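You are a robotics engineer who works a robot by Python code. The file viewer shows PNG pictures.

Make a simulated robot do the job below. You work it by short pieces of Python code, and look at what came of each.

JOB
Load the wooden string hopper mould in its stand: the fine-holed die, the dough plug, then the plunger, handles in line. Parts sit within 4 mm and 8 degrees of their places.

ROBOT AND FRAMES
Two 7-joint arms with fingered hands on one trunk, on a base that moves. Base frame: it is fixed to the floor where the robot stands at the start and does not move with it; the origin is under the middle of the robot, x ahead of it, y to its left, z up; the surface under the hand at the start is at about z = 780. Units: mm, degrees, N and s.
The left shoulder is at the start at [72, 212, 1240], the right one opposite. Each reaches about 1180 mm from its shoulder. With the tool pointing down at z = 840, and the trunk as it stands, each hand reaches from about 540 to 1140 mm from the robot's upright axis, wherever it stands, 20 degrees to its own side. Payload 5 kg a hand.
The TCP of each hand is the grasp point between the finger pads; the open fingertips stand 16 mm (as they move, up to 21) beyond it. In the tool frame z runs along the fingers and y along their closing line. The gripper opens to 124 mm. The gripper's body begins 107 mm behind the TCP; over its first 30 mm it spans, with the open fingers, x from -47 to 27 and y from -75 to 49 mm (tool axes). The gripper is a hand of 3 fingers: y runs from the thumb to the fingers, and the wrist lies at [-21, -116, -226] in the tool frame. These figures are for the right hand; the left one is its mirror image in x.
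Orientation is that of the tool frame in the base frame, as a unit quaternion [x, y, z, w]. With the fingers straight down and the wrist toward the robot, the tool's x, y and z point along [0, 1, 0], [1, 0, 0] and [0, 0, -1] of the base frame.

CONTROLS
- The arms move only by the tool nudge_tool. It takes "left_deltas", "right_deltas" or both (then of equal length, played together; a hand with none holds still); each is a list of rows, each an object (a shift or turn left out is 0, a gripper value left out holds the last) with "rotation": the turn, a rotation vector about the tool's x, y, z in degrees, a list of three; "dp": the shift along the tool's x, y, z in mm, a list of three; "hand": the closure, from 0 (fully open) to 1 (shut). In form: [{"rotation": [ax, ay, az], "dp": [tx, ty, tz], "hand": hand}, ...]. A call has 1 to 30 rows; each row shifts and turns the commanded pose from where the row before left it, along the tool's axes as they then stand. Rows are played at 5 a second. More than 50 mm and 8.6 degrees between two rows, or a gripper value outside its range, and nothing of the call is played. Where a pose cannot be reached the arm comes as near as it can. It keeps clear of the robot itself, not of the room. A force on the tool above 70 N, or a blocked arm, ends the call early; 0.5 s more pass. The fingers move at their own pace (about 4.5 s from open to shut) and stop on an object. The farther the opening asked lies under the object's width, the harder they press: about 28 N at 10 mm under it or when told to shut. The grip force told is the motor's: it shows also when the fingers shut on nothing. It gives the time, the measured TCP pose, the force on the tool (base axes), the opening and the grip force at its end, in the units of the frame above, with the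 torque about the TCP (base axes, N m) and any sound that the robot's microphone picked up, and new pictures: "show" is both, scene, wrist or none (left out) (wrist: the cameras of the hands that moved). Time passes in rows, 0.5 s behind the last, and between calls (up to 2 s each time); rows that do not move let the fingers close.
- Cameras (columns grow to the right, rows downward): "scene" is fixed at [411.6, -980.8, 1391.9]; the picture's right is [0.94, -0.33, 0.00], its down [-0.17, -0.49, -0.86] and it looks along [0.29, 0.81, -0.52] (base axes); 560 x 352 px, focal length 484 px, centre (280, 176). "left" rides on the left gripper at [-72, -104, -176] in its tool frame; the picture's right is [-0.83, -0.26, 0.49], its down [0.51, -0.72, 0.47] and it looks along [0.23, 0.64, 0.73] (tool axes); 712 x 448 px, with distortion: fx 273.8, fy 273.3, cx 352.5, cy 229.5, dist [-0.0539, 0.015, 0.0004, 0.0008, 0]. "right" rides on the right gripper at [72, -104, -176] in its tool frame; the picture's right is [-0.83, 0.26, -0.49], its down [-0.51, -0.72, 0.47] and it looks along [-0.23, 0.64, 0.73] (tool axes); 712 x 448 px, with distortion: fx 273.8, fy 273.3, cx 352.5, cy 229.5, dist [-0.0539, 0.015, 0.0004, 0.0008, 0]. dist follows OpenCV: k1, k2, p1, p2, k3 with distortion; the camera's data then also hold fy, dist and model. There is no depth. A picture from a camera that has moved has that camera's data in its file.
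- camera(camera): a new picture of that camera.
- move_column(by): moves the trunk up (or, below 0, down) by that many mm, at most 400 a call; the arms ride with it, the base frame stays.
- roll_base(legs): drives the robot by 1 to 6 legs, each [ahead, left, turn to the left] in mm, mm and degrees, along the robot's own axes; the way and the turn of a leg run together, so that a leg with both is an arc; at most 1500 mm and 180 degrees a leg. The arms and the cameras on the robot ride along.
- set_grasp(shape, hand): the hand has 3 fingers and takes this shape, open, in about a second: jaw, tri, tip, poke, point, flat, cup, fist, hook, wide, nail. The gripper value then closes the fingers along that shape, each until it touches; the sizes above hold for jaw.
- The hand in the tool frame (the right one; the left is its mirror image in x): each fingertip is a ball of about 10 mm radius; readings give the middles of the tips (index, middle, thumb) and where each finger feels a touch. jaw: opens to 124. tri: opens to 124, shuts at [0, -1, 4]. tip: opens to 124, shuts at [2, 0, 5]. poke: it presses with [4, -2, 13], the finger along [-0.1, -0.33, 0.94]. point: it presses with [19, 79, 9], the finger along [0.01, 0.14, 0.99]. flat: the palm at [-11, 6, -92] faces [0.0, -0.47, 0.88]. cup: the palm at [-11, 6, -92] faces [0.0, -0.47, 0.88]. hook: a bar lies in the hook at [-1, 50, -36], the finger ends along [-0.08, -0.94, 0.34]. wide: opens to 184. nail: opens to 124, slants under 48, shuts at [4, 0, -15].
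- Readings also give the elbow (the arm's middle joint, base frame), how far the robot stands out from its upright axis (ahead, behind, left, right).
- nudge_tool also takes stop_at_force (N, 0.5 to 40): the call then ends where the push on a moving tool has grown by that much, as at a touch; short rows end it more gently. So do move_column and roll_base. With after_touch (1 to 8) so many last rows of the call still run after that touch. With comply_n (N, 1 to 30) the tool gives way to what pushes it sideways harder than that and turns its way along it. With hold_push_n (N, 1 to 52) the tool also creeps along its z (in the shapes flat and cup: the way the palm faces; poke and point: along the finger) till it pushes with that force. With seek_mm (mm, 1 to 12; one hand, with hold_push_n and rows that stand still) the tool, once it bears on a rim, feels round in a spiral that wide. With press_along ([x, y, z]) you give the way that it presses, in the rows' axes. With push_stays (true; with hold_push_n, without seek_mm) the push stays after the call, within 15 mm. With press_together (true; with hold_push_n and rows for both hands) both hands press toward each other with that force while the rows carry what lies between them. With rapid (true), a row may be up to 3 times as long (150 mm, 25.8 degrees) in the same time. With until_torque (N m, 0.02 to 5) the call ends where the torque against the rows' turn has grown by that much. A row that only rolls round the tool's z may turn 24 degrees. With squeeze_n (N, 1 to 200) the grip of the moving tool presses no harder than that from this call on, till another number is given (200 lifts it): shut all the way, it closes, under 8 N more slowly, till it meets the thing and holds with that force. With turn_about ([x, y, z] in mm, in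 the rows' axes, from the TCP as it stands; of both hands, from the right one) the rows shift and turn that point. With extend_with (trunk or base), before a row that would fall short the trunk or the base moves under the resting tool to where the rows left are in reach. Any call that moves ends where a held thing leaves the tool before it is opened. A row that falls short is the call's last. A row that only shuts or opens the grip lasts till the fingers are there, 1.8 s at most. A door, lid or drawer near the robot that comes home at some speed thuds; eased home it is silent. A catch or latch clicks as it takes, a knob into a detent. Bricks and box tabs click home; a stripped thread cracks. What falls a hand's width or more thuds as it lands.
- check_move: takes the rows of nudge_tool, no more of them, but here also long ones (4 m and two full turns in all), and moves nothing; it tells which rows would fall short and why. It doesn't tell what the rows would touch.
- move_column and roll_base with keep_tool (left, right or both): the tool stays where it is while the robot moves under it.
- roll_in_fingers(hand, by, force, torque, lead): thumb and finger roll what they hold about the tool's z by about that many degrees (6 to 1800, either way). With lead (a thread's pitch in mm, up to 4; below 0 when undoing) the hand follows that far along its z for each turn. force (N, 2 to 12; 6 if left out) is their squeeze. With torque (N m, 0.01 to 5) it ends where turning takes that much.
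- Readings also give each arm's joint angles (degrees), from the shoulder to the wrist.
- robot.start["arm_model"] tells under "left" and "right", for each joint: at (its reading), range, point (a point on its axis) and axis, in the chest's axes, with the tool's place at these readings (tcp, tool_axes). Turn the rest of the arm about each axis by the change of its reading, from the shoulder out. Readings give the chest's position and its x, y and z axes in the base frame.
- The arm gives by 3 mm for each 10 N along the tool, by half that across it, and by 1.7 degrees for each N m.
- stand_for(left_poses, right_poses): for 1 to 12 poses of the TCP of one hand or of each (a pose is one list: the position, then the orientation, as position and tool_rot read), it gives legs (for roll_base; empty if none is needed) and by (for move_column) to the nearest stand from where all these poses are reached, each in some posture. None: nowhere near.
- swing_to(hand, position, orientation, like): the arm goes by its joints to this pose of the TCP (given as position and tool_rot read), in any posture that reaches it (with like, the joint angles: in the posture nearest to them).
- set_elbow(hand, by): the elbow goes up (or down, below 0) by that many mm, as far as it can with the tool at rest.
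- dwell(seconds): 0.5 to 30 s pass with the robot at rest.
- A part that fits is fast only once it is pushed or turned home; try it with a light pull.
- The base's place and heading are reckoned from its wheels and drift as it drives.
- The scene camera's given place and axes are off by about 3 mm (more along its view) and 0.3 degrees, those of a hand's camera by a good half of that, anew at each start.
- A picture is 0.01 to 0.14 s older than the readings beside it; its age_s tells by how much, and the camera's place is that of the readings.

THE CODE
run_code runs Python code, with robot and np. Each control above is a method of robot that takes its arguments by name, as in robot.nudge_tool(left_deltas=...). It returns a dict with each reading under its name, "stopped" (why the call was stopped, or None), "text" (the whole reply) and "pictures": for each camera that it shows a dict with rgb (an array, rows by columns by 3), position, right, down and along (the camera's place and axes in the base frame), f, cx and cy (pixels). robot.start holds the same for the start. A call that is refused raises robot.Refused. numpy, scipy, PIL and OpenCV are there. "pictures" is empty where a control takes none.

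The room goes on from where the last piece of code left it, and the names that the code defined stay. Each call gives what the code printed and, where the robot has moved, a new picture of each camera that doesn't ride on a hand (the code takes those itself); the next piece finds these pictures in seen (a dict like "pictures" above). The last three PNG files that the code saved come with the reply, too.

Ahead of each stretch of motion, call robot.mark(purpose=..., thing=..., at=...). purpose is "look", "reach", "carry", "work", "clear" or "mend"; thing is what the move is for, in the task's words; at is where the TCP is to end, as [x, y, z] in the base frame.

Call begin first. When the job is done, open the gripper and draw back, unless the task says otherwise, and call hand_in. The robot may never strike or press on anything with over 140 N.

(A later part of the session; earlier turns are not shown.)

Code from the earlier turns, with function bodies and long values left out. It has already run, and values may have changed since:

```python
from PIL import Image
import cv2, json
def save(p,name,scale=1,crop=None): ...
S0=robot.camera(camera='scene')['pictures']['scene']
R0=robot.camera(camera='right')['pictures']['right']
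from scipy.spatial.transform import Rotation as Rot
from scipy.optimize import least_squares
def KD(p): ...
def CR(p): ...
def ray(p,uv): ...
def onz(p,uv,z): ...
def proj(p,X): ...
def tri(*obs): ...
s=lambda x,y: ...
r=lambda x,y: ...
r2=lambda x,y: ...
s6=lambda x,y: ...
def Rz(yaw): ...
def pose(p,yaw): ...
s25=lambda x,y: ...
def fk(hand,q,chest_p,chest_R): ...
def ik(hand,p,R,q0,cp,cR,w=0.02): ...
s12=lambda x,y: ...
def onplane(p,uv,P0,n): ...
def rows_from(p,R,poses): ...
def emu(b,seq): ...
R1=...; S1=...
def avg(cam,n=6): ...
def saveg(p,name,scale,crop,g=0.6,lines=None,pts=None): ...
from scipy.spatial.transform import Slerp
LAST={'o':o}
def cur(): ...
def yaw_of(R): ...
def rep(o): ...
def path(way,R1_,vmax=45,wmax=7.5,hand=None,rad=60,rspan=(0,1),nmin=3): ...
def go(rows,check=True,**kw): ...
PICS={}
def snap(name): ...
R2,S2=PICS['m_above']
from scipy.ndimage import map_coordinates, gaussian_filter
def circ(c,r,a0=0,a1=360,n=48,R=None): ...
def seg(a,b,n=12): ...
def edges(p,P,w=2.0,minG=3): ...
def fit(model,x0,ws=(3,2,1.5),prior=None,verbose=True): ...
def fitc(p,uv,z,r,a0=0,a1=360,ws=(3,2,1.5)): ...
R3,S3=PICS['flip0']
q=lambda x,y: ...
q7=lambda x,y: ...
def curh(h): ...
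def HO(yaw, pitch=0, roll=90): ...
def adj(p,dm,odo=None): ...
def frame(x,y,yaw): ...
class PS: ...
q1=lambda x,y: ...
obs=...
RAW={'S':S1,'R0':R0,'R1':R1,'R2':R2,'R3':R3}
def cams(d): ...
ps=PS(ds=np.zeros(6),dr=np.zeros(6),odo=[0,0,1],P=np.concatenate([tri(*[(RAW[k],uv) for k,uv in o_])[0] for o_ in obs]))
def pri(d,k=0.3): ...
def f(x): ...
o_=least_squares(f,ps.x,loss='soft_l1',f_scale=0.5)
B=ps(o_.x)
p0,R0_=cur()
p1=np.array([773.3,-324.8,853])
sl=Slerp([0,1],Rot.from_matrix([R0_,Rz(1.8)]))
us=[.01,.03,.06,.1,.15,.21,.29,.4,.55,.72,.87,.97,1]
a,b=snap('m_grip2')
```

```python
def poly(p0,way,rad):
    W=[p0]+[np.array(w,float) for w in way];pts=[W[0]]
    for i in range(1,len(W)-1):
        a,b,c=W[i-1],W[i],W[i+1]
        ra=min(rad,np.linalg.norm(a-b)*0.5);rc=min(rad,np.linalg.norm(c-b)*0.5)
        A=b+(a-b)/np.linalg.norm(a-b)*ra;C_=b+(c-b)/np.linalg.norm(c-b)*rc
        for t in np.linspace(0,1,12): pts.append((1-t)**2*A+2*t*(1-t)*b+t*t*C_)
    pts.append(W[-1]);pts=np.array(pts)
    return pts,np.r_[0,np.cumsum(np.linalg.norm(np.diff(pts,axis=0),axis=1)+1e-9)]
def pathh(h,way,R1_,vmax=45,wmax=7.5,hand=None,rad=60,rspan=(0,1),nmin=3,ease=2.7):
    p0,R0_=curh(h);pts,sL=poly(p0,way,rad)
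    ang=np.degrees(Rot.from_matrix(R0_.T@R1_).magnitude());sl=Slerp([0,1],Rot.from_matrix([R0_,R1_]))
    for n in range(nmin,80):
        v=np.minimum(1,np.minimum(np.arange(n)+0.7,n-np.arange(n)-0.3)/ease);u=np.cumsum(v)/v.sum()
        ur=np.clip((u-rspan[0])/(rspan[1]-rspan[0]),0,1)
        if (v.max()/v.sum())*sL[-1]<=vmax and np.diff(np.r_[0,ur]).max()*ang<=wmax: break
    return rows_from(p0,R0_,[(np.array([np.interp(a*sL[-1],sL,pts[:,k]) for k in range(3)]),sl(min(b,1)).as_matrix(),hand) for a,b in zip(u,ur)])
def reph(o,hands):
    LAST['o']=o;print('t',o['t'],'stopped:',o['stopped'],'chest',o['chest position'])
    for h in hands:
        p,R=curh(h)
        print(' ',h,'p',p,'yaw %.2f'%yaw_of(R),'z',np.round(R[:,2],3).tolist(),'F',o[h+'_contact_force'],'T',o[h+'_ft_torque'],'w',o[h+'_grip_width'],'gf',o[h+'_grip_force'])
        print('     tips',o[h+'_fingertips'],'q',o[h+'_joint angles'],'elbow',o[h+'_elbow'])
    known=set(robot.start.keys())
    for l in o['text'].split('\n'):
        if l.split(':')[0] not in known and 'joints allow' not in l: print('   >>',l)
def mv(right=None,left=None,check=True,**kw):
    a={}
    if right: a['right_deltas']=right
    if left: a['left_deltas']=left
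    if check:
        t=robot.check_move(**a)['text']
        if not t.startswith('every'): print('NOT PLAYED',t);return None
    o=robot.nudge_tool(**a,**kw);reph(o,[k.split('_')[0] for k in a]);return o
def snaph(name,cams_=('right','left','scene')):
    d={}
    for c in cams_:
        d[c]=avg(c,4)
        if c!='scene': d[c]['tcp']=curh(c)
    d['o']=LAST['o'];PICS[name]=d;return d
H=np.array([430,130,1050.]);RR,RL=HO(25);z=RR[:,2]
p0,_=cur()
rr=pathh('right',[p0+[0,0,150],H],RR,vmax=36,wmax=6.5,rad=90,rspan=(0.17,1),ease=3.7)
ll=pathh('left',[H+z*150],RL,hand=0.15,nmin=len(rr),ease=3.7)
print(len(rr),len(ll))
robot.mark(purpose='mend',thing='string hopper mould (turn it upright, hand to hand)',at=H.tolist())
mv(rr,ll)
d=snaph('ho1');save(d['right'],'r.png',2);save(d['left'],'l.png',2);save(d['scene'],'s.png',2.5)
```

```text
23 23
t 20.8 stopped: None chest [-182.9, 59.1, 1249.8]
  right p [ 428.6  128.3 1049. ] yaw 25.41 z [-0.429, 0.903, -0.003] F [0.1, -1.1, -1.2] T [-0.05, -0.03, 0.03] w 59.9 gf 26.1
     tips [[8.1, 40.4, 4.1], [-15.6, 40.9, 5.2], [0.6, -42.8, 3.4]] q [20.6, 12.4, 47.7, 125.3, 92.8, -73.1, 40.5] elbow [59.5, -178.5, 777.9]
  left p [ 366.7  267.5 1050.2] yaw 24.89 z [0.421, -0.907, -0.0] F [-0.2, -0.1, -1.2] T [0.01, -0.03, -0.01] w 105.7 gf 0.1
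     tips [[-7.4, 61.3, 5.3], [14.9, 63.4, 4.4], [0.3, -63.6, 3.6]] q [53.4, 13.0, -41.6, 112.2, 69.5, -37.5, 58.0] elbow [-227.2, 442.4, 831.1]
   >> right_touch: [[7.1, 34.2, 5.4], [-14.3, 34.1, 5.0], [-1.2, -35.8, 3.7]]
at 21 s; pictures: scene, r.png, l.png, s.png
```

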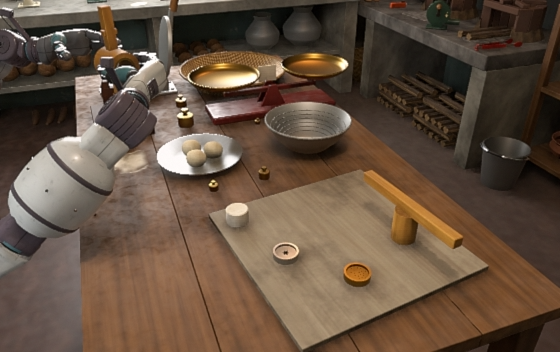

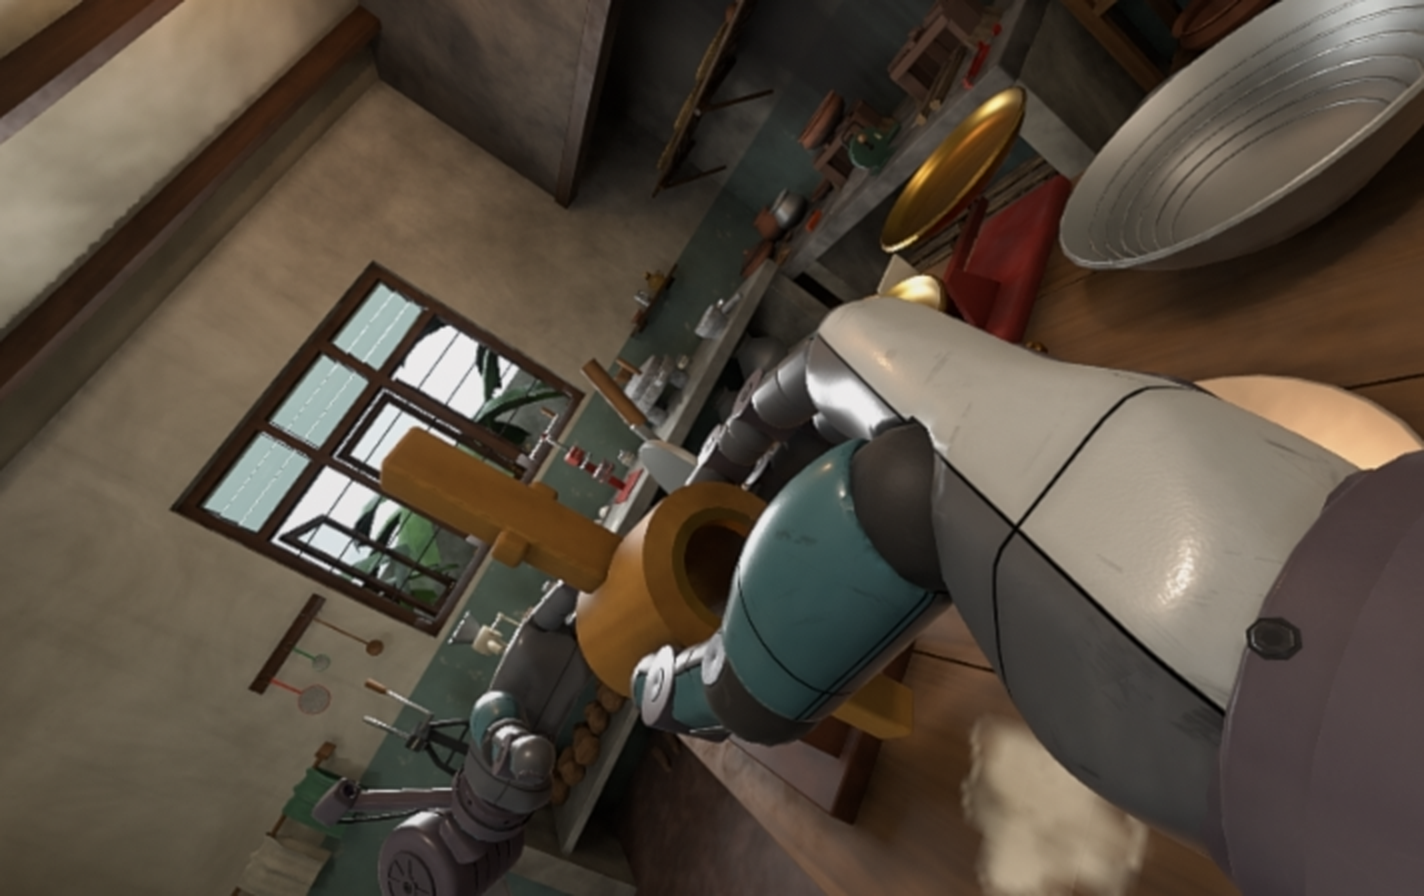

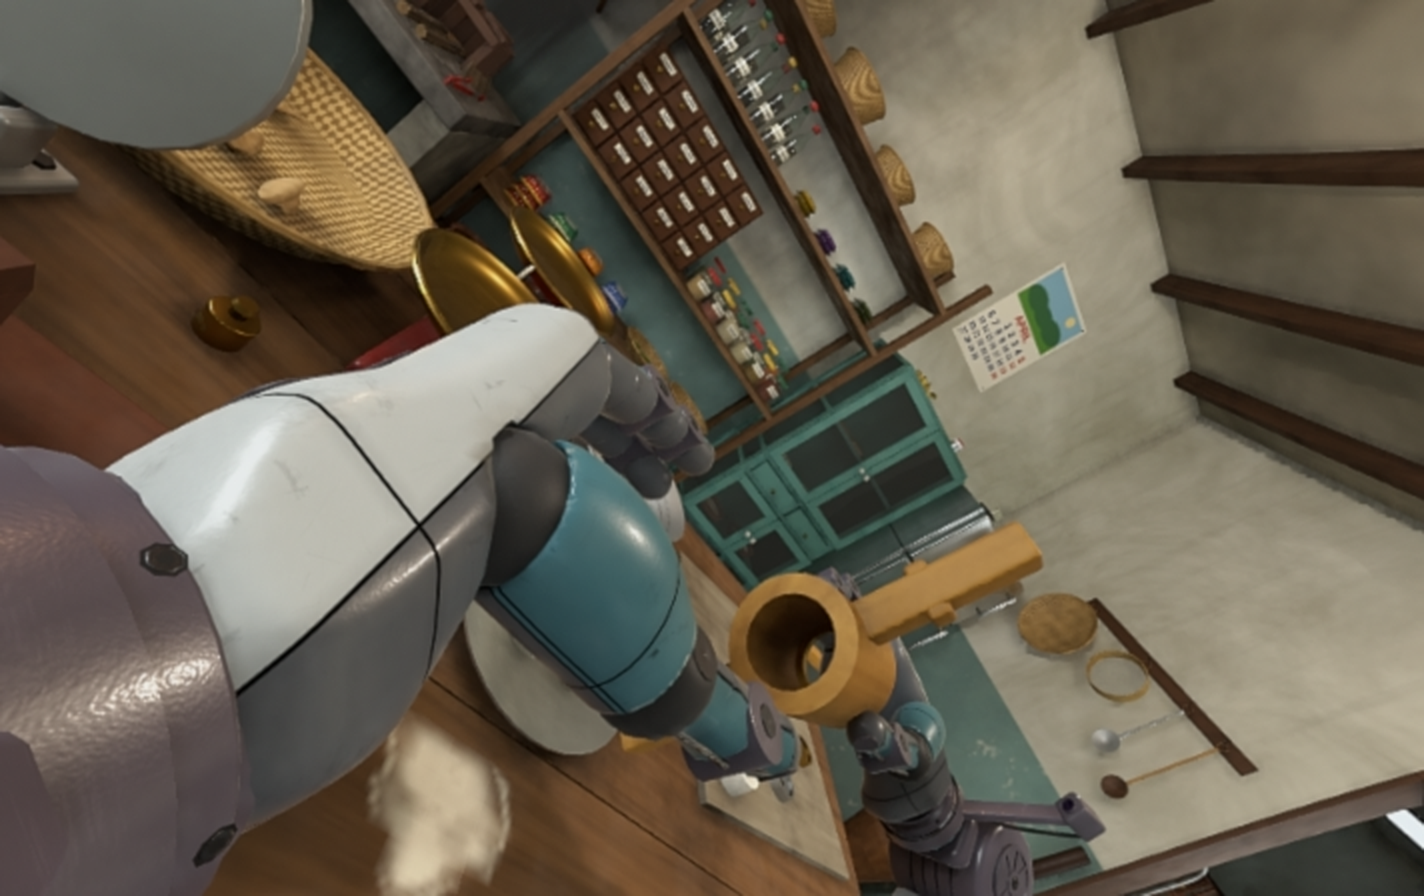

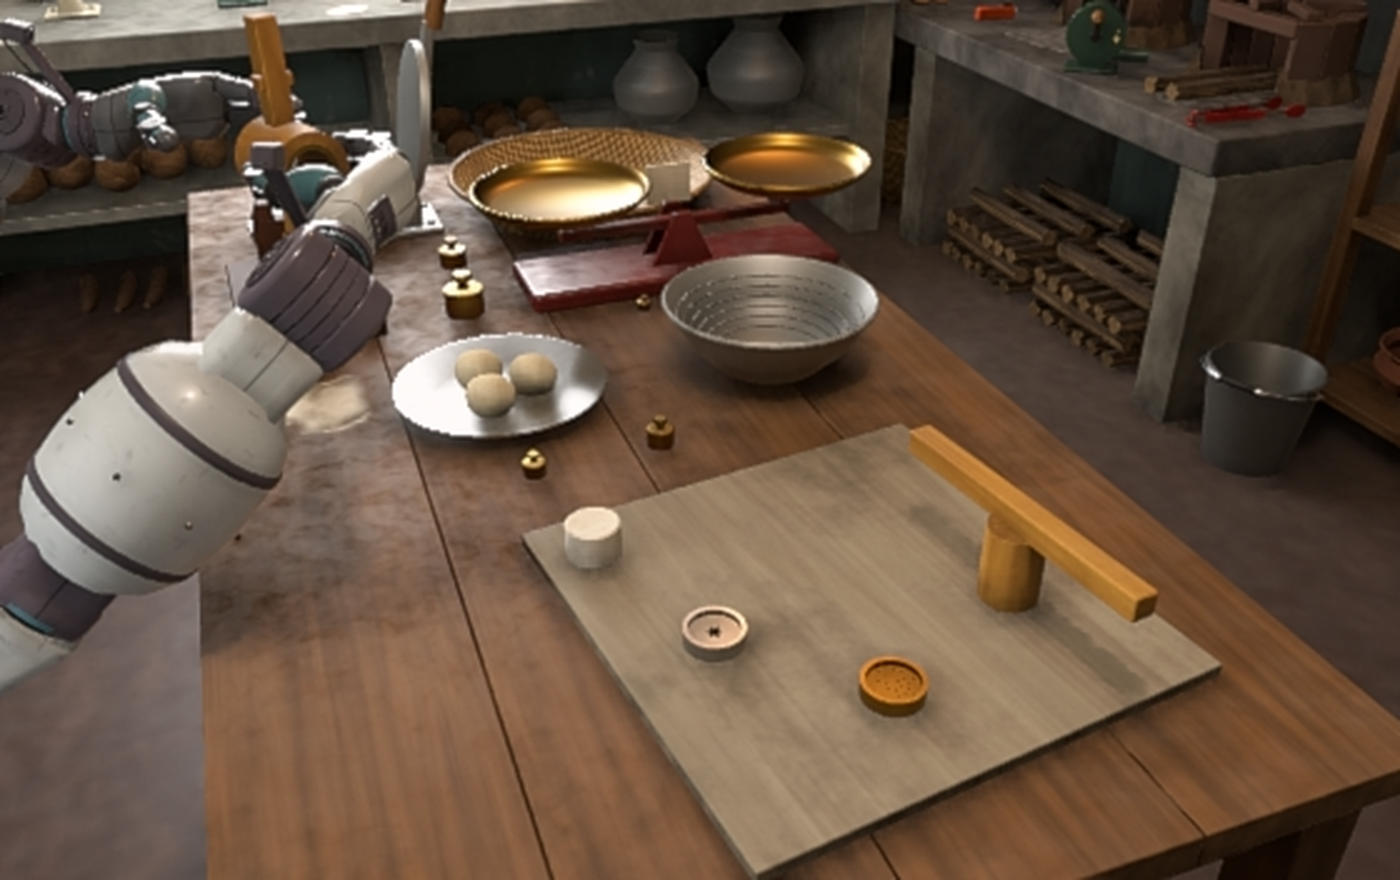

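```python
def nrmz(v): return v/np.linalg.norm(v,axis=-1,keepdims=True)
def box_sil(c,hs,cam,rb=1.5,step=4):
    """silhouette points, tangents of a rounded box (object frame)"""
    c=np.array(c,float);hs=np.array(hs,float)-rb;out=[]
    for ax in range(3):
        o1,o2=[k for k in range(3) if k!=ax]
        for s1 in(-1,1):
            for s2 in(-1,1):
                f1=s1*(cam[o1]-c[o1])>hs[o1];f2=s2*(cam[o2]-c[o2])>hs[o2]
                n=40 if hs[ax]>50 else (10 if hs[ax]>20 else 5)
                P=np.tile(c,(n,1));P[:,o1]+=s1*hs[o1];P[:,o2]+=s2*hs[o2];P[:,ax]+=np.linspace(-1,1,n)*(hs[ax]-1.5)
                T=np.zeros((n,3));T[:,ax]=1;N=nrmz(np.cross(T,P-cam));ow=np.zeros(3);ow[o1]=s1;ow[o2]=s2
                N*=np.sign(N@ow)[:,None]
                out.append((P+rb*N,T,np.full(n,f1!=f2)))
    return out
def cyl_edges(r,z0,z1,cam,n=48):
    t=np.linspace(0,2*np.pi,n,endpoint=False);U=np.c_[np.cos(t),np.sin(t),0*t];T=np.c_[-np.sin(t),np.cos(t),0*t];out=[]
    side=(U@cam)>r
    for z_,face in((z0,cam[2]<z0),(z1,cam[2]>z1)): out.append((U*r+[0,0,z_],T,side!=face))
    dd=np.hypot(cam[0],cam[1]);a=np.arctan2(cam[1],cam[0]);b=np.arccos(min(1,r/dd))
    for sg in(-1,1):
        P=np.c_[np.full(10,r*np.cos(a+sg*b)),np.full(10,r*np.sin(a+sg*b)),np.linspace(z0+1,z1-1,10)]
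        out.append((P,np.tile([0,0,1.],(10,1)),np.full(10,dd>r)))
    return out
def ring(r,z_,vis,n=48):
    t=np.linspace(0,2*np.pi,n,endpoint=False);U=np.c_[np.cos(t),np.sin(t),0*t]
    return [(U*r+[0,0,z_],np.c_[-np.sin(t),np.cos(t),0*t],np.full(n,vis))]
def cat(L): return tuple(np.concatenate([l[i] for l in L]) for i in range(3))
# mould frame: origin at the mouth's middle, z out of the mouth, x along the handles
def mould(D,cam):
    ri,ro,hh,rl,hl,hw,zt,zb=D
    return cat(cyl_edges(ro,-hh,0,cam)+ring(ri,0,cam[2]>0)+ring(rl,-hh,cam[2]<-hh)+box_sil((0,0,-(zt+zb)/2),(hl,hw,(zb-zt)/2),cam))
def mould_in(D,X,m):
    ri,ro,hh,rl,hl,hw,zt,zb=D
    return ((np.hypot(X[...,0],X[...,1])<ro-m)&(X[...,2]<-m)&(X[...,2]>-hh+m))|((abs(X[...,0])<hl-m-1)&(abs(X[...,1])<hw-m-1)&(X[...,2]<-zt-m-1)&(X[...,2]>-zb+m+1))|((abs(abs(X[...,0])-70)<9)&(abs(X[...,1])<17)&(X[...,2]<-zt+2)&(X[...,2]>-zb-2))
def woodmask(p):
    if 'wm' not in p:
        hsv=cv2.cvtColor(p['rgb'],cv2.COLOR_RGB2HSV);m=(hsv[...,0]>11)&(hsv[...,0]<26)&(hsv[...,1]>135)
        p['wm']=cv2.dilate(m.astype(np.uint8),np.ones((3,3)))>0
    return p['wm']
def edges2(p,P,T,w,minG=4):
    uv=proj(p,P);t=nrmz(proj(p,P+0.1*T)-uv);nrm=np.c_[-t[:,1],t[:,0]]
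    if 'sm' not in p: p['sm']=gaussian_filter(p['rgb'].astype(float),(0.5,0.5,0))
    ss=np.arange(-w-0.5,w+0.51,0.1);Q=uv[:,None,:]+ss[None,:,None]*nrm[:,None,:]-0.5
    v=np.stack([map_coordinates(p['sm'][:,:,k],[Q[...,1],Q[...,0]],order=3,mode='nearest') for k in range(3)],-1)
    g=np.linalg.norm(v[:,10:]-v[:,:-10],axis=2);sc=ss[5:-5];i=g.argmax(1)
    Hh,Ww=p['rgb'].shape[:2]
    ok=(i>0)&(i<len(sc)-1)&(g.max(1)>minG)&(uv[:,0]>3)&(uv[:,0]<Ww-3)&(uv[:,1]>3)&(uv[:,1]<Hh-3)
    return uv+sc[i][:,None]*nrm,nrm,ok
def view(p,shape,D,c,Q):
    cam=Q.T@(np.array(p['position'])-c);P,T,V=shape[0](D,cam);return P,T,V,cam
def fit2(items,x0,ws=(4,2.5,1.5),prior=None,show=None):
    """items(x) -> list of (picture, (shape, inside, mask), dims, centre, rotation)"""
    x=np.array(x0,float)
    for w in ws:
        E=[]
        for p,sh,D,c,Q in items(x):
            P,T,V,cam=view(p,sh,D,c,Q)
            X=P[:,None,:]+nrmz(cam-P)[:,None,:]*np.arange(0,220,1.5)[None,:,None]
            V=V&~sh[1](D,X,0.6).any(1)
            e,n,ok=edges2(p,P@Q.T+c,T@Q.T,w);ok&=V
            if sh[2] is not None:
                m=sh[2](p);ok&=m[np.clip(e[:,1].astype(int),0,m.shape[0]-1),np.clip(e[:,0].astype(int),0,m.shape[1]-1)]
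            E.append((e[ok],n[ok],ok))
        def f(x):
            r_=[((proj(p,view(p,sh,D,c,Q)[0][e[2]]@Q.T+c)-e[0])*e[1]).sum(1) for (p,sh,D,c,Q),e in zip(items(x),E) if e[2].any()]
            if prior: r_.append(prior(x))
            return np.concatenate(r_)
        o=least_squares(f,x,loss='cauchy',f_scale=max(0.35,w/5),max_nfev=30);x=o.x
    sd=np.sqrt(np.diag(np.linalg.pinv(o.jac.T@o.jac)))*0.3
    print('   med px %.2f'%np.median(abs(o.fun)),'n',[int(e[2].sum()) for e in E]);fit2.sd=sd
    if show:
        tiles=[]
        for (p,sh,D,c,Q),e in zip(items(x),E):
            if not e[2].any(): continue
            uv=proj(p,view(p,sh,D,c,Q)[0][e[2]]@Q.T+c);mid=(uv.max(0)+uv.min(0))/2;hw_=int((uv.max(0)-uv.min(0)).max()/2+10)
            x0_,y0_=int(mid[0]-hw_),int(mid[1]-hw_);k=640/(2*hw_)
            im=np.array(Image.fromarray((255*(p['rgb']/255.)**0.7).astype(np.uint8)).crop((x0_,y0_,x0_+2*hw_,y0_+2*hw_)).resize((640,640),Image.BICUBIC))
            for u in (uv-[x0_,y0_])*k: cv2.circle(im,(int(u[0]*16),int(u[1]*16)),24,(0,255,255),-1,cv2.LINE_AA,4)
            tiles.append(im)
        while len(tiles)>3 and len(tiles)%3: tiles.append(tiles[0]*0)
        Image.fromarray(np.vstack([np.hstack(tiles[i:i+3]) for i in range(0,len(tiles),3)])).save(show)
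    return x
MOULD=(mould,mould_in,woodmask)
Qz=lambda a:Rot.from_euler('z',a,degrees=True).as_matrix()
FL=np.diag([1,-1,-1.])
RAW.update(S3=S3,R4=PICS['m_pre2'][0])
for p in RAW.values(): woodmask(p)
ps2=PS(ds=B['ds'],dr=B['dr'],odo=B['odo'],P=B['P'],D=[24.5,36,76,19.3,127,11,18,38],m1=[777.1,-232.9,99],m2=[773.5,-327.3,91.5],zm=790.5)
def items(x):
    d=ps2(x);C=cams(d);D=d['D']
    return [(C[k],MOULD,D,np.r_[d['m1'][:2],d['zm']+D[2]],Qz(d['m1'][2])) for k in('S','R0','R2')]+[(C[k],MOULD,D,np.r_[d['m2'][:2],d['zm']],Qz(d['m2'][2])@FL) for k in('S3','R3','R4')]
def pr(x):
    d=ps2(x);C=cams(d);P=d['P'].reshape(-1,3)
    return np.r_[np.concatenate([proj(C[k],X)[0]-uv for X,o_ in zip(P,obs) for k,uv in o_]),pri(d,0.3),pri(d,0.3),pri(d,0.3)]
import time;t0=time.time()
x=fit2(items,ps2.x,(2.5,1.5),pr,'f.png');B2=ps2(x);print({k:v for k,v in B2.items() if k!='P'},time.time()-t0);print(B2['P'].reshape(-1,3))
```

```text
med px 0.17 n [158, 175, 139, 155, 134, 90]
{'ds': array([  4.24,   1.25, -12.83,  -0.84,   0.01,  -0.23]), 'dr': array([ 1.54,  7.16, 15.3 ,  0.05, -0.72, -0.59]), 'odo': array([ 1.59, -1.29,  1.09]), 'D': array([ 24.7 ,  36.21,  76.27,  19.62, 128.77,  10.61,  19.25,  40.03]), 'm1': array([ 781.91, -239.72,   99.88]), 'm2': array([ 780.66, -334.92,   92.42]), 'zm': np.float64(773.8957779593723)} 17.348694562911987
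[[ 953.47  -62.36  767.9 ]
 [ 553.63 -137.32  772.27]
 [ 332.66  312.26  776.06]
 [ 495.04  325.94  774.86]
 [ 314.68  551.57  769.49]
 [ 479.    565.5   768.93]
 [ 401.88  332.98  835.14]
 [ 425.61  333.83  836.6 ]
 [ 387.03  524.81  829.85]
 [ 411.68  526.74  830.01]
 [ 782.   -239.77  850.35]
 [ 780.69 -334.98  850.05]
 [ 770.12 -414.7   788.6 ]]
at 21 s; pictures: f.png
```

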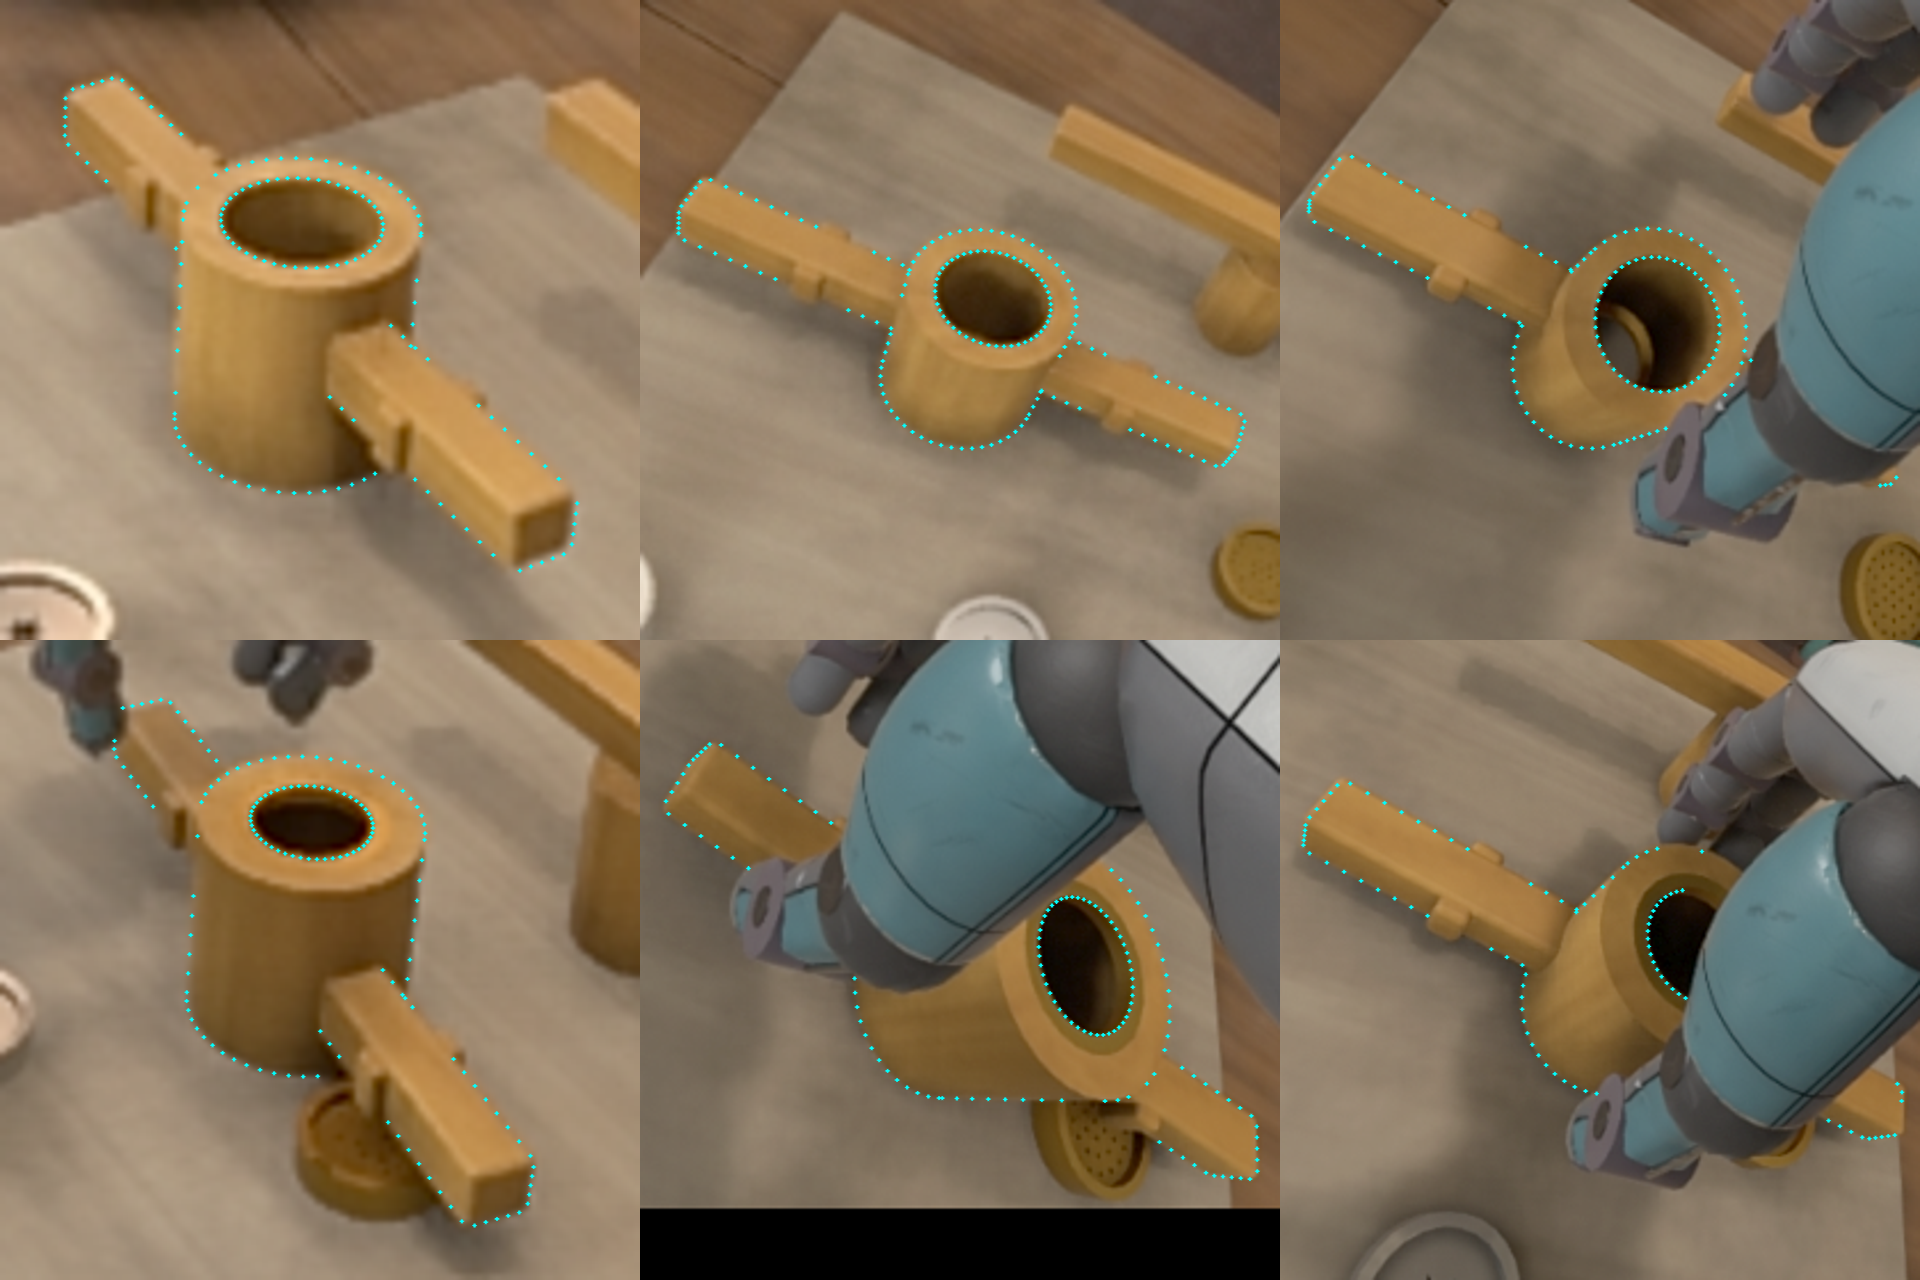

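```python
def rob(r_,c): return np.sign(r_)*c*np.sqrt(np.log1p((r_/c)**2))
def fit2(items,x0,ws=(4,2.5,1.5),prior=None,show=None,sig=0.6):
    x=np.array(x0,float)
    for w in ws:
        E=[]
        for p,sh,D,c,Q in items(x):
            P,T,V,cam=view(p,sh,D,c,Q)
            X=P[:,None,:]+nrmz(cam-P)[:,None,:]*np.arange(0,220,1.5)[None,:,None]
            V=V&~sh[1](D,X,0.6).any(1)
            e,n,ok=edges2(p,P@Q.T+c,T@Q.T,w);ok&=V
            for m in ([sh[2](p)] if sh[2] is not None else [])+([p['free']] if 'free' in p else []):
                ok&=m[np.clip(e[:,1].astype(int),0,m.shape[0]-1),np.clip(e[:,0].astype(int),0,m.shape[1]-1)]
            E.append((e[ok],n[ok],ok))
        def fe(x): return np.concatenate([((proj(p,view(p,sh,D,c,Q)[0][e[2]]@Q.T+c)-e[0])*e[1]).sum(1) for (p,sh,D,c,Q),e in zip(items(x),E) if e[2].any()])
        def f(x): return np.r_[rob(fe(x),max(0.35,w/5))/sig,prior(x) if prior else []]
        o=least_squares(f,x,max_nfev=20,ftol=1e-5);x=o.x
    fit2.sd=np.sqrt(np.diag(np.linalg.pinv(o.jac.T@o.jac)))
    print('   med px %.2f'%np.median(abs(fe(x))),'n',[int(e[2].sum()) for e in E])
    if show:
        tiles=[]
        for (p,sh,D,c,Q),e in zip(items(x),E):
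            if not e[2].any(): continue
            uv=proj(p,view(p,sh,D,c,Q)[0][e[2]]@Q.T+c);mid=(uv.max(0)+uv.min(0))/2;hw_=int((uv.max(0)-uv.min(0)).max()/2+10)
            x0_,y0_=int(mid[0]-hw_),int(mid[1]-hw_);k=520/(2*hw_)
            im=np.array(Image.fromarray((255*(p['rgb']/255.)**0.7).astype(np.uint8)).crop((x0_,y0_,x0_+2*hw_,y0_+2*hw_)).resize((520,520),Image.BICUBIC))
            for u in (uv-[x0_,y0_])*k: cv2.circle(im,(int(u[0]*16),int(u[1]*16)),22,(0,255,255),-1,cv2.LINE_AA,4)
            tiles.append(im)
        tiles=tiles[-6:]
        while len(tiles)>3 and len(tiles)%3: tiles.append(tiles[0]*0)
        Image.fromarray(np.vstack([np.hstack(tiles[i:i+3]) for i in range(0,len(tiles),3)])).save(show)
    return x
RAW.update(R5=PICS['ho1']['right'],L5=PICS['ho1']['left'])
for p in RAW.values(): woodmask(p)
HK=['R0','R1','R2','R3','R4','R5','L5']
def cams(d): return {k:adj(p,d['ds'] if k[0]=='S' else (d['dr'] if k[0]=='R' else d['dl'])+d['n'+k],d['odo'] if k in('S','S3','R0') else None) for k,p in RAW.items()}
pR,QR=curh('right');rv=lambda v:Rot.from_rotvec(v,degrees=True).as_matrix()
ps2=PS(ds=B['ds'],dr=B['dr'],dl=np.zeros(6),odo=B['odo'],P=B['P'],D=[24.5,36,76,19.3,128,10.6,19,40],m1=[777.1,-232.9,99],m2=[773.5,-327.3,91.5],zm=790.5,m3=[-6,0,62,0,0,0],**{'n'+k:np.zeros(6) for k in HK})
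SN=np.array([.4,.4,.4,.12,.12,.12]);SM=np.array([1.7,1.7,2.5,.2,.2,.2])
def items(x):
    d=ps2(x);C=cams(d);D=d['D']
    return [(C[k],MOULD,D,np.r_[d['m1'][:2],d['zm']+D[2]],Qz(d['m1'][2])) for k in('S','R0','R2')]+[(C[k],MOULD,D,np.r_[d['m2'][:2],d['zm']],Qz(d['m2'][2])@FL) for k in('S3','R3','R4')]+[(C[k],MOULD,D,pR+QR@d['m3'][:3],QR@rv(d['m3'][3:])) for k in('R5','L5')]
def pr(x):
    d=ps2(x);C=cams(d);P=d['P'].reshape(-1,3)
    ax=d['m3'][:3]+rv(d['m3'][3:])[:,2]*(4.5-d['m3'][2])
    return np.r_[np.concatenate([rob(proj(C[k],X)[0]-uv,0.7)/0.5 for X,o_ in zip(P,obs) for k,uv in o_]),pri(d,1),d['dl']/SM,np.concatenate([d['n'+k]/SN for k in HK]),(ax[0]+3.8)/1.0,(ax[1]+0.1)/0.5]
t0=time.time()
x=fit2(items,ps2.x,(5,2.5,1.5),pr,'f.png');B2=ps2(x)
for k,v in B2.items(): print(k,v.reshape(-1,3) if k=='P' else v)
print(ps2(fit2.sd)['m3'],ps2(fit2.sd)['dr'],time.time()-t0)
```

```text
med px 0.16 n [159, 177, 143, 156, 134, 104, 89, 118]
ds [ 1.28 -1.58 -5.24 -0.14  0.04 -0.02]
dr [ 0.58 -0.54  1.93 -0.14 -0.18 -0.04]
dl [-0.47 -0.54 -0.44  0.02 -0.03 -0.03]
odo [0.12 4.57 0.99]
P [[ 943.15  -62.8   791.13]
 [ 551.98 -128.03  789.77]
 [ 328.66  312.19  801.84]
 [ 486.36  323.16  802.46]
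 [ 314.14  542.23  800.03]
 [ 472.22  552.31  801.72]
 [ 395.52  330.81  861.15]
 [ 419.04  331.7   861.97]
 [ 383.02  514.3   859.76]
 [ 407.39  517.    858.91]
 [ 776.5  -232.72  867.1 ]
 [ 774.33 -327.81  866.77]
 [ 762.77 -405.26  805.4 ]]
D [ 24.49  35.75  74.72  19.54 127.    10.41  18.2   39.42]
m1 [ 776.41 -232.66   99.14]
m2 [ 774.27 -327.65   91.74]
zm 792.2736511553087
m3 [-4.54 -0.14 59.17 -0.04 -0.94 -0.24]
nR0 [-0.12  0.09  0.13 -0.06  0.   -0.02]
nR1 [-0.04  0.01 -0.02  0.01 -0.03 -0.05]
nR2 [-0.3  -0.06  0.19  0.02 -0.09  0.09]
nR3 [ 0.47 -0.55 -0.28  0.06  0.13 -0.08]
nR4 [-0.02  0.51  0.03 -0.1  -0.09  0.04]
nR5 [ 0.04 -0.03 -0.    0.01  0.   -0.01]
nL5 [-0.03 -0.03 -0.01  0.01 -0.01 -0.01]
[0.79 0.51 1.51 0.21 0.16 0.16] [1.03 0.97 1.34 0.1  0.11 0.11] 22.339999198913574
at 21 s; pictures: f.png
```

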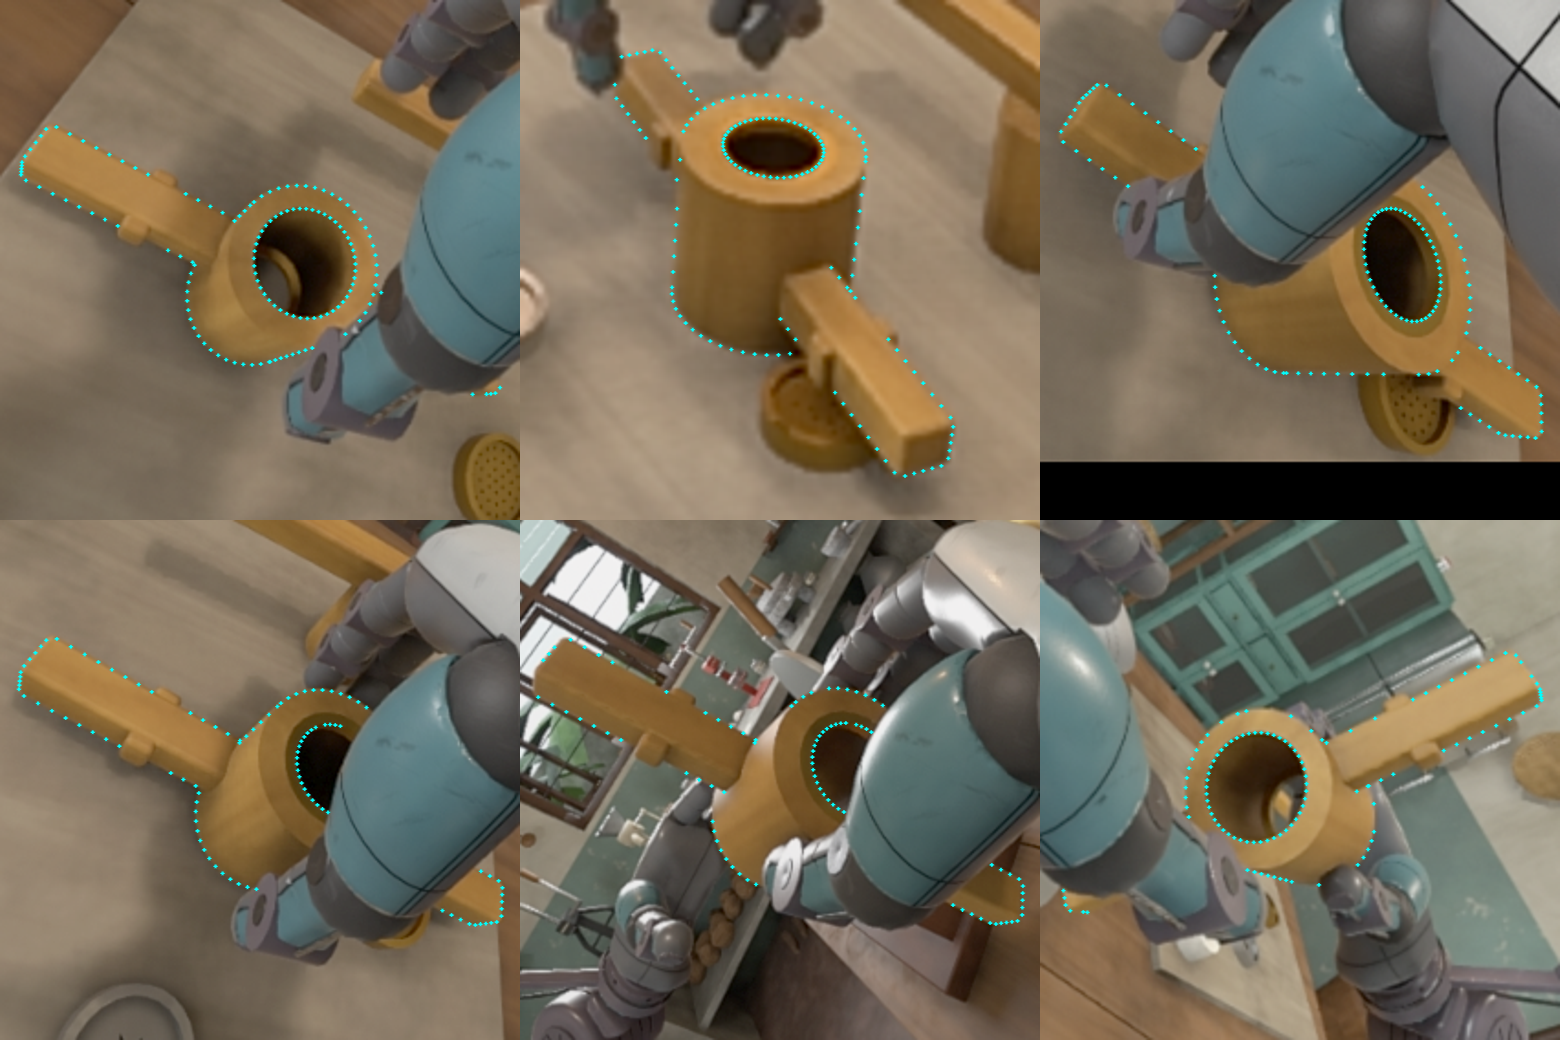

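```python
DM=B2['D'].copy();DR=B2['dr'].copy();DL=B2['dl'].copy()
cm=pR+QR@B2['m3'][:3];Qm=QR@rv(B2['m3'][3:])
TL=cm+Qm@np.array([3.8,0.1,-13]);QL=Qm@np.diag([-1,1,-1.])
print(TL,curh('left')[0])
robot.mark(purpose='mend',thing='string hopper mould (left hand takes its mouth end)',at=TL.tolist())
mv(left=pathh('left',[TL],QL,vmax=26,hand=0.27))
d=snaph('ho2');save(d['right'],'r.png',3,(160,180,480,448));save(d['left'],'l.png',3,(230,180,560,448))
pL,QLm=curh('left');pl_=adj(d['left'],DL)
x=fit2(lambda x:[(pl_,MOULD,DM,pL+QLm@x[:3],QLm@np.diag([-1,1,-1.])@rv(x[3:]))],[3.8,0,-13,0,0,0],show='f.png');print(x)
```

```text
[ 408.71  170.04 1048.32] [ 366.7  267.5 1050.2]
t 22.6 stopped: None chest [-182.7, 58.8, 1249.5]
  left p [ 407.3  168.1 1046.4] yaw 25.41 z [0.429, -0.903, 0.016] F [0.2, 0.3, 0.0] T [-0.03, -0.02, 0.02] w 91.2 gf 0.0
     tips [[-8.2, 54.7, 5.7], [14.9, 54.9, 5.3], [0.0, -55.5, 3.9]] q [54.2, 6.4, -50.9, 110.2, 53.9, -31.2, 68.3] elbow [-180.1, 406.7, 822.0]
   >> right_touch: [[7.1, 34.1, 5.1], [-13.6, 34.2, 5.0], [-1.1, -35.2, 3.5]]
   med px 0.19 n [91]
[  1.66   1.43 -12.18  -0.41  -0.09   0.27]
at 23 s; pictures: scene, r.png, l.png, f.png
```

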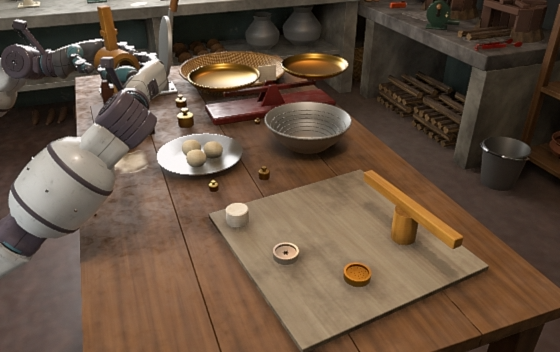

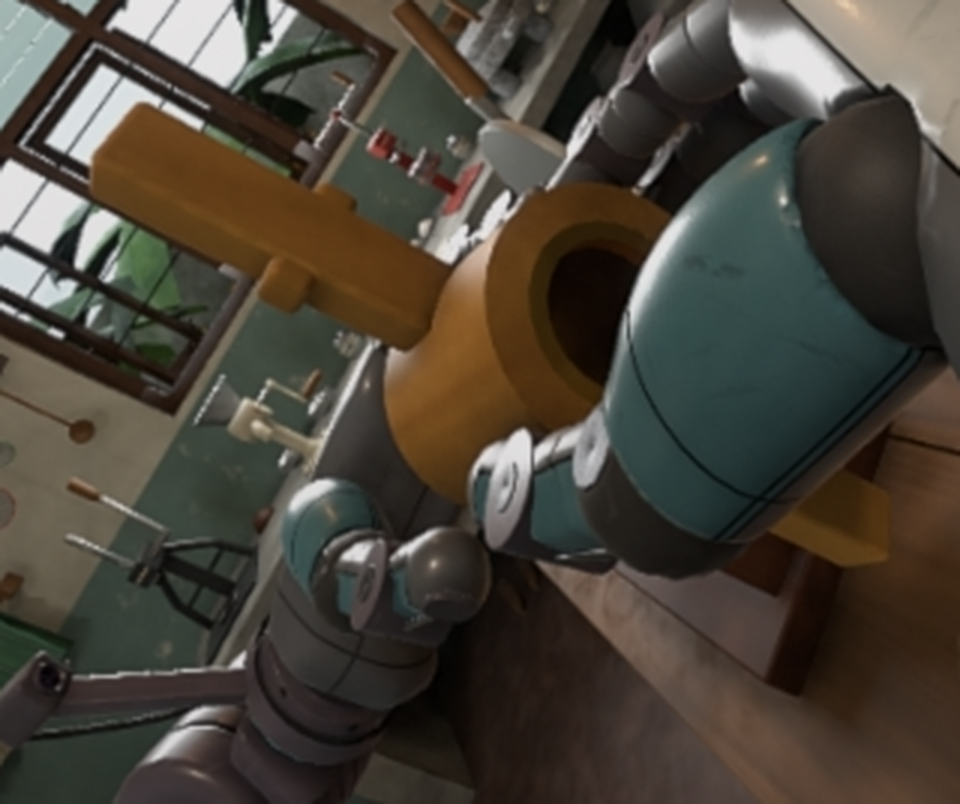

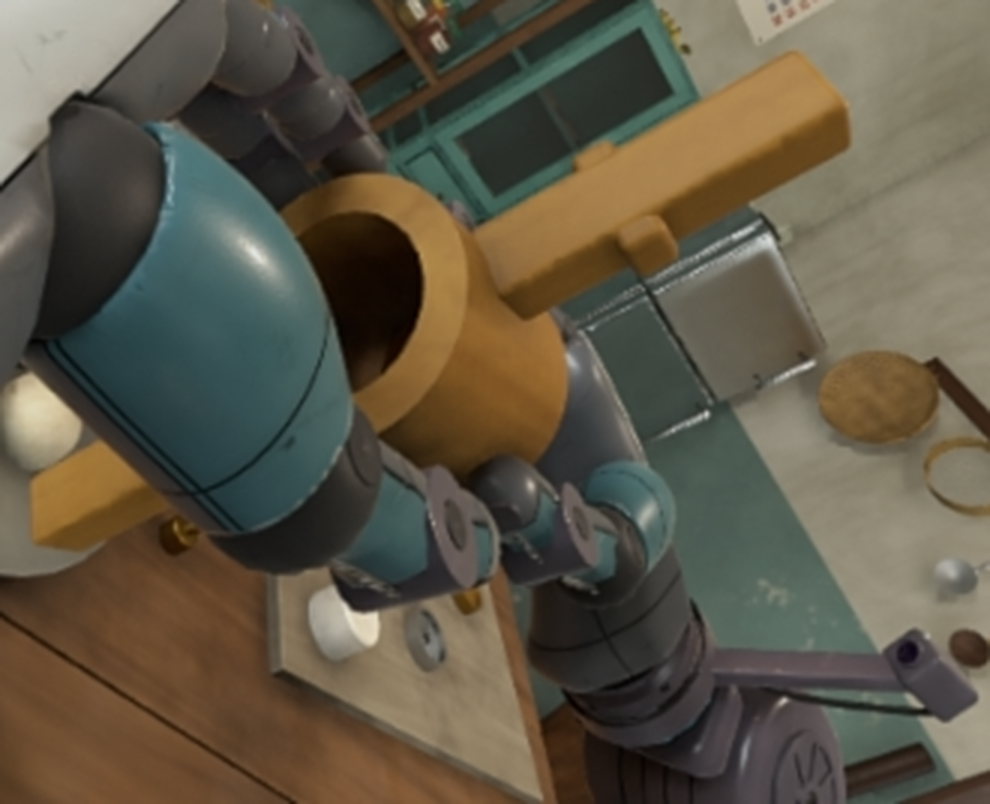

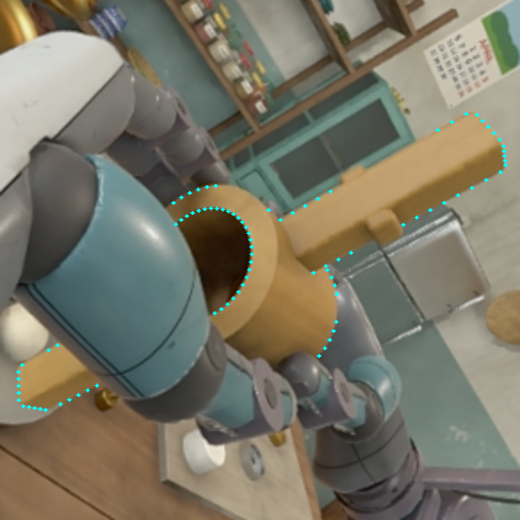

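```python
mv(left=[{'dp':[-1.8,1.5,0],'hand':0.62},{'hand':0.62},{'hand':0.62},{'hand':0.62},{'hand':0.62},{'hand':0.62}],check=False,squeeze_n=26)
o=LAST['o'];print(o['right_contact_force'],o['right_grip_force'])
d=snaph('ho3');save(d['left'],'l.png',3,(230,180,560,448))
```

```text
t 24.0 stopped: None chest [-182.9, 58.9, 1249.5]
  left p [ 409.3  169.6 1048.5] yaw 25.55 z [0.431, -0.902, 0.016] F [0.5, -0.3, -0.1] T [-0.03, -0.02, 0.02] w 61.8 gf 26.4
     tips [[-9.2, 40.6, 4.6], [15.5, 41.6, 5.2], [0.5, -43.0, 4.3]] q [54.3, 6.2, -50.8, 110.1, 53.8, -31.5, 68.5] elbow [-177.8, 407.0, 830.2]
   >> left_mean force: [-0.19, 0.15, 0.3]
   >> left_touch: [[-7.4, 34.3, 4.9], [15.0, 33.8, 5.0], [0.8, -35.6, 4.1]]
   >> right_mean force: [0.01, 0.09, -1.76]
   >> right_touch: [[7.3, 32.7, 5.1], [-14.1, 33.2, 5.4], [-1.0, -35.2, 2.7]]
[-0.2, 0.6, -2.5] 25.8
at 24 s; pictures: scene, l.png
```

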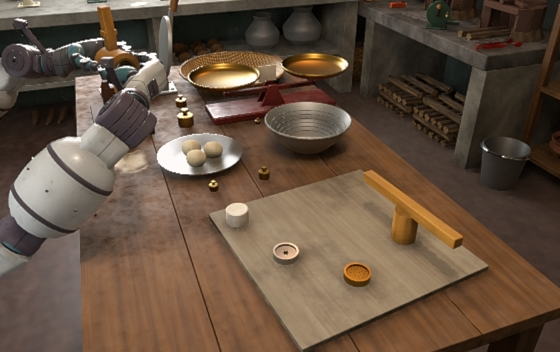

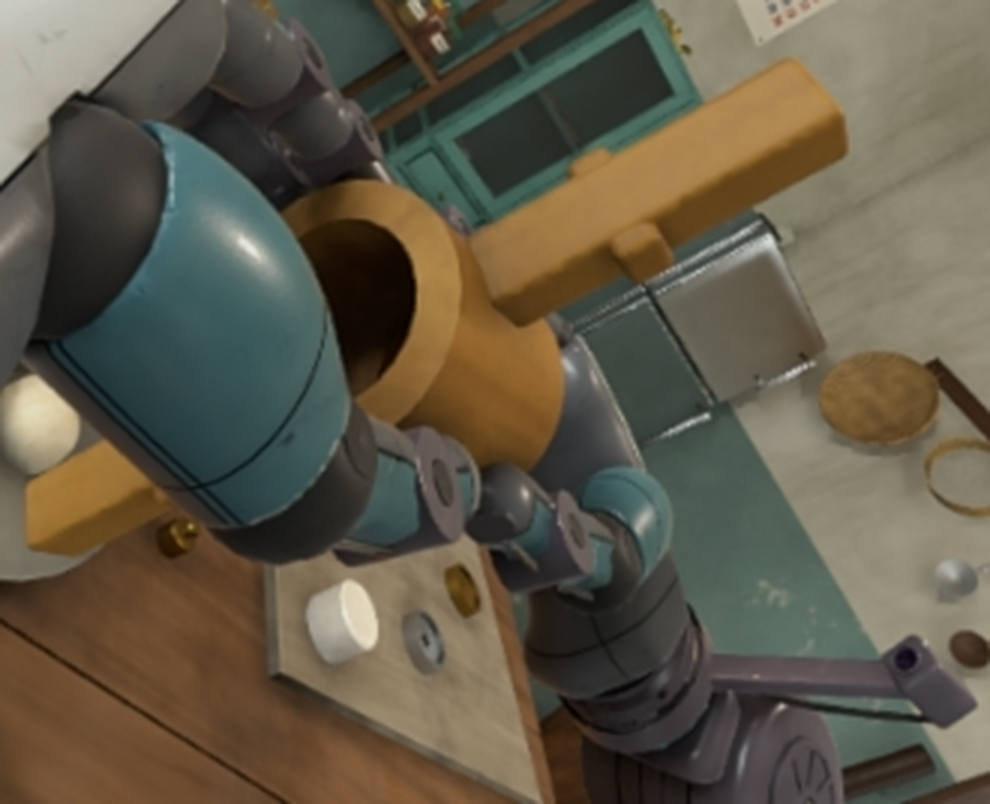

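```python
p0,Q0=curh('right');pb=p0-Q0[:,2]*55
robot.mark(purpose='clear',thing='string hopper mould (right hand lets go)',at=pb.tolist())
rows=[{'hand':0.3}]+[{'dp':[0,0,-v]} for v in (8,15,19,13)]
mv(right=rows,check=False)
o=LAST['o'];print(o['left_contact_force'],o['left_grip_force'])
d=snaph('ho4')
pL,QLm=curh('left');pl_=adj(d['left'],DL)
XM=fit2(lambda x:[(pl_,MOULD,DM,pL+QLm@x[:3],QLm@np.diag([-1,1,-1.])@rv(x[3:]))],[3.8,0,-13,0,0,0],show='f.png');print(XM)
# the die, the plug and the plunger from the pictures so far
def die(D,cam):
    ro,h,ri=D
    return cat(cyl_edges(ro,-h,0,cam))
def cyl_in(D,X,m): return (np.hypot(X[...,0],X[...,1])<D[0]-m)&(X[...,2]<-m)&(X[...,2]>-D[1]+m)
CYL=(die,cyl_in,None);C=cams(B2);I3=np.eye(3)
xd=fit2(lambda x:[(C[k],CYL,[x[3],x[4],0],x[:3],I3) for k in('S','R0','R2')],[762.8,-405.3,805.4,23,13],(2,1.5),prior=lambda x:[(x[2]-x[4]-792.3)/0.7],show='f2.png');print('die',xd,fit2.sd)
P0=tri((C['S'],s(189,277)),(C['R0'],r2(304,551)))[0]
xp=fit2(lambda x:[(C[k],CYL,[x[3],x[4],0],x[:3],I3) for k in('S','R0')],[*P0,22,31],(2,1.5),prior=lambda x:[(x[2]-x[4]-791.5)/1],show='f3.png');print('plug',xp,fit2.sd)
```

```text
t 26.5 stopped: None chest [-182.8, 58.9, 1249.5]
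  right p [ 452.4   79.4 1049. ] yaw 25.32 z [-0.428, 0.904, -0.003] F [-0.1, -0.6, 0.1] T [-0.03, 0.01, -0.02] w 86.6 gf 0.1
     tips [[8.1, 52.8, 5.5], [-15.8, 52.9, 4.2], [-0.1, -53.4, 3.8]] q [19.7, 15.4, 52.1, 121.0, 98.0, -75.4, 38.3] elbow [71.5, -207.4, 787.4]
   >> left_touch: [[-6.9, 32.7, 5.6], [14.8, 34.2, 4.1], [2.0, -36.4, 3.8]]
[-0.2, 0.0, 0.5] 25.8
   med px 0.18 n [95]
[  2.64   0.94 -13.62  -0.44   0.59   0.05]
   med px 0.29 n [60, 65, 62]
die [ 763.59 -405.55  800.59   23.94    8.35] [0.16 0.18 0.46 0.16 0.65]
   med px 0.19 n [67, 65]
plug [ 603.12 -174.12  822.83   22.68   30.73] [0.19 0.24 0.53 0.14 0.75]
at 27 s; pictures: scene, f.png, f2.png, f3.png
```

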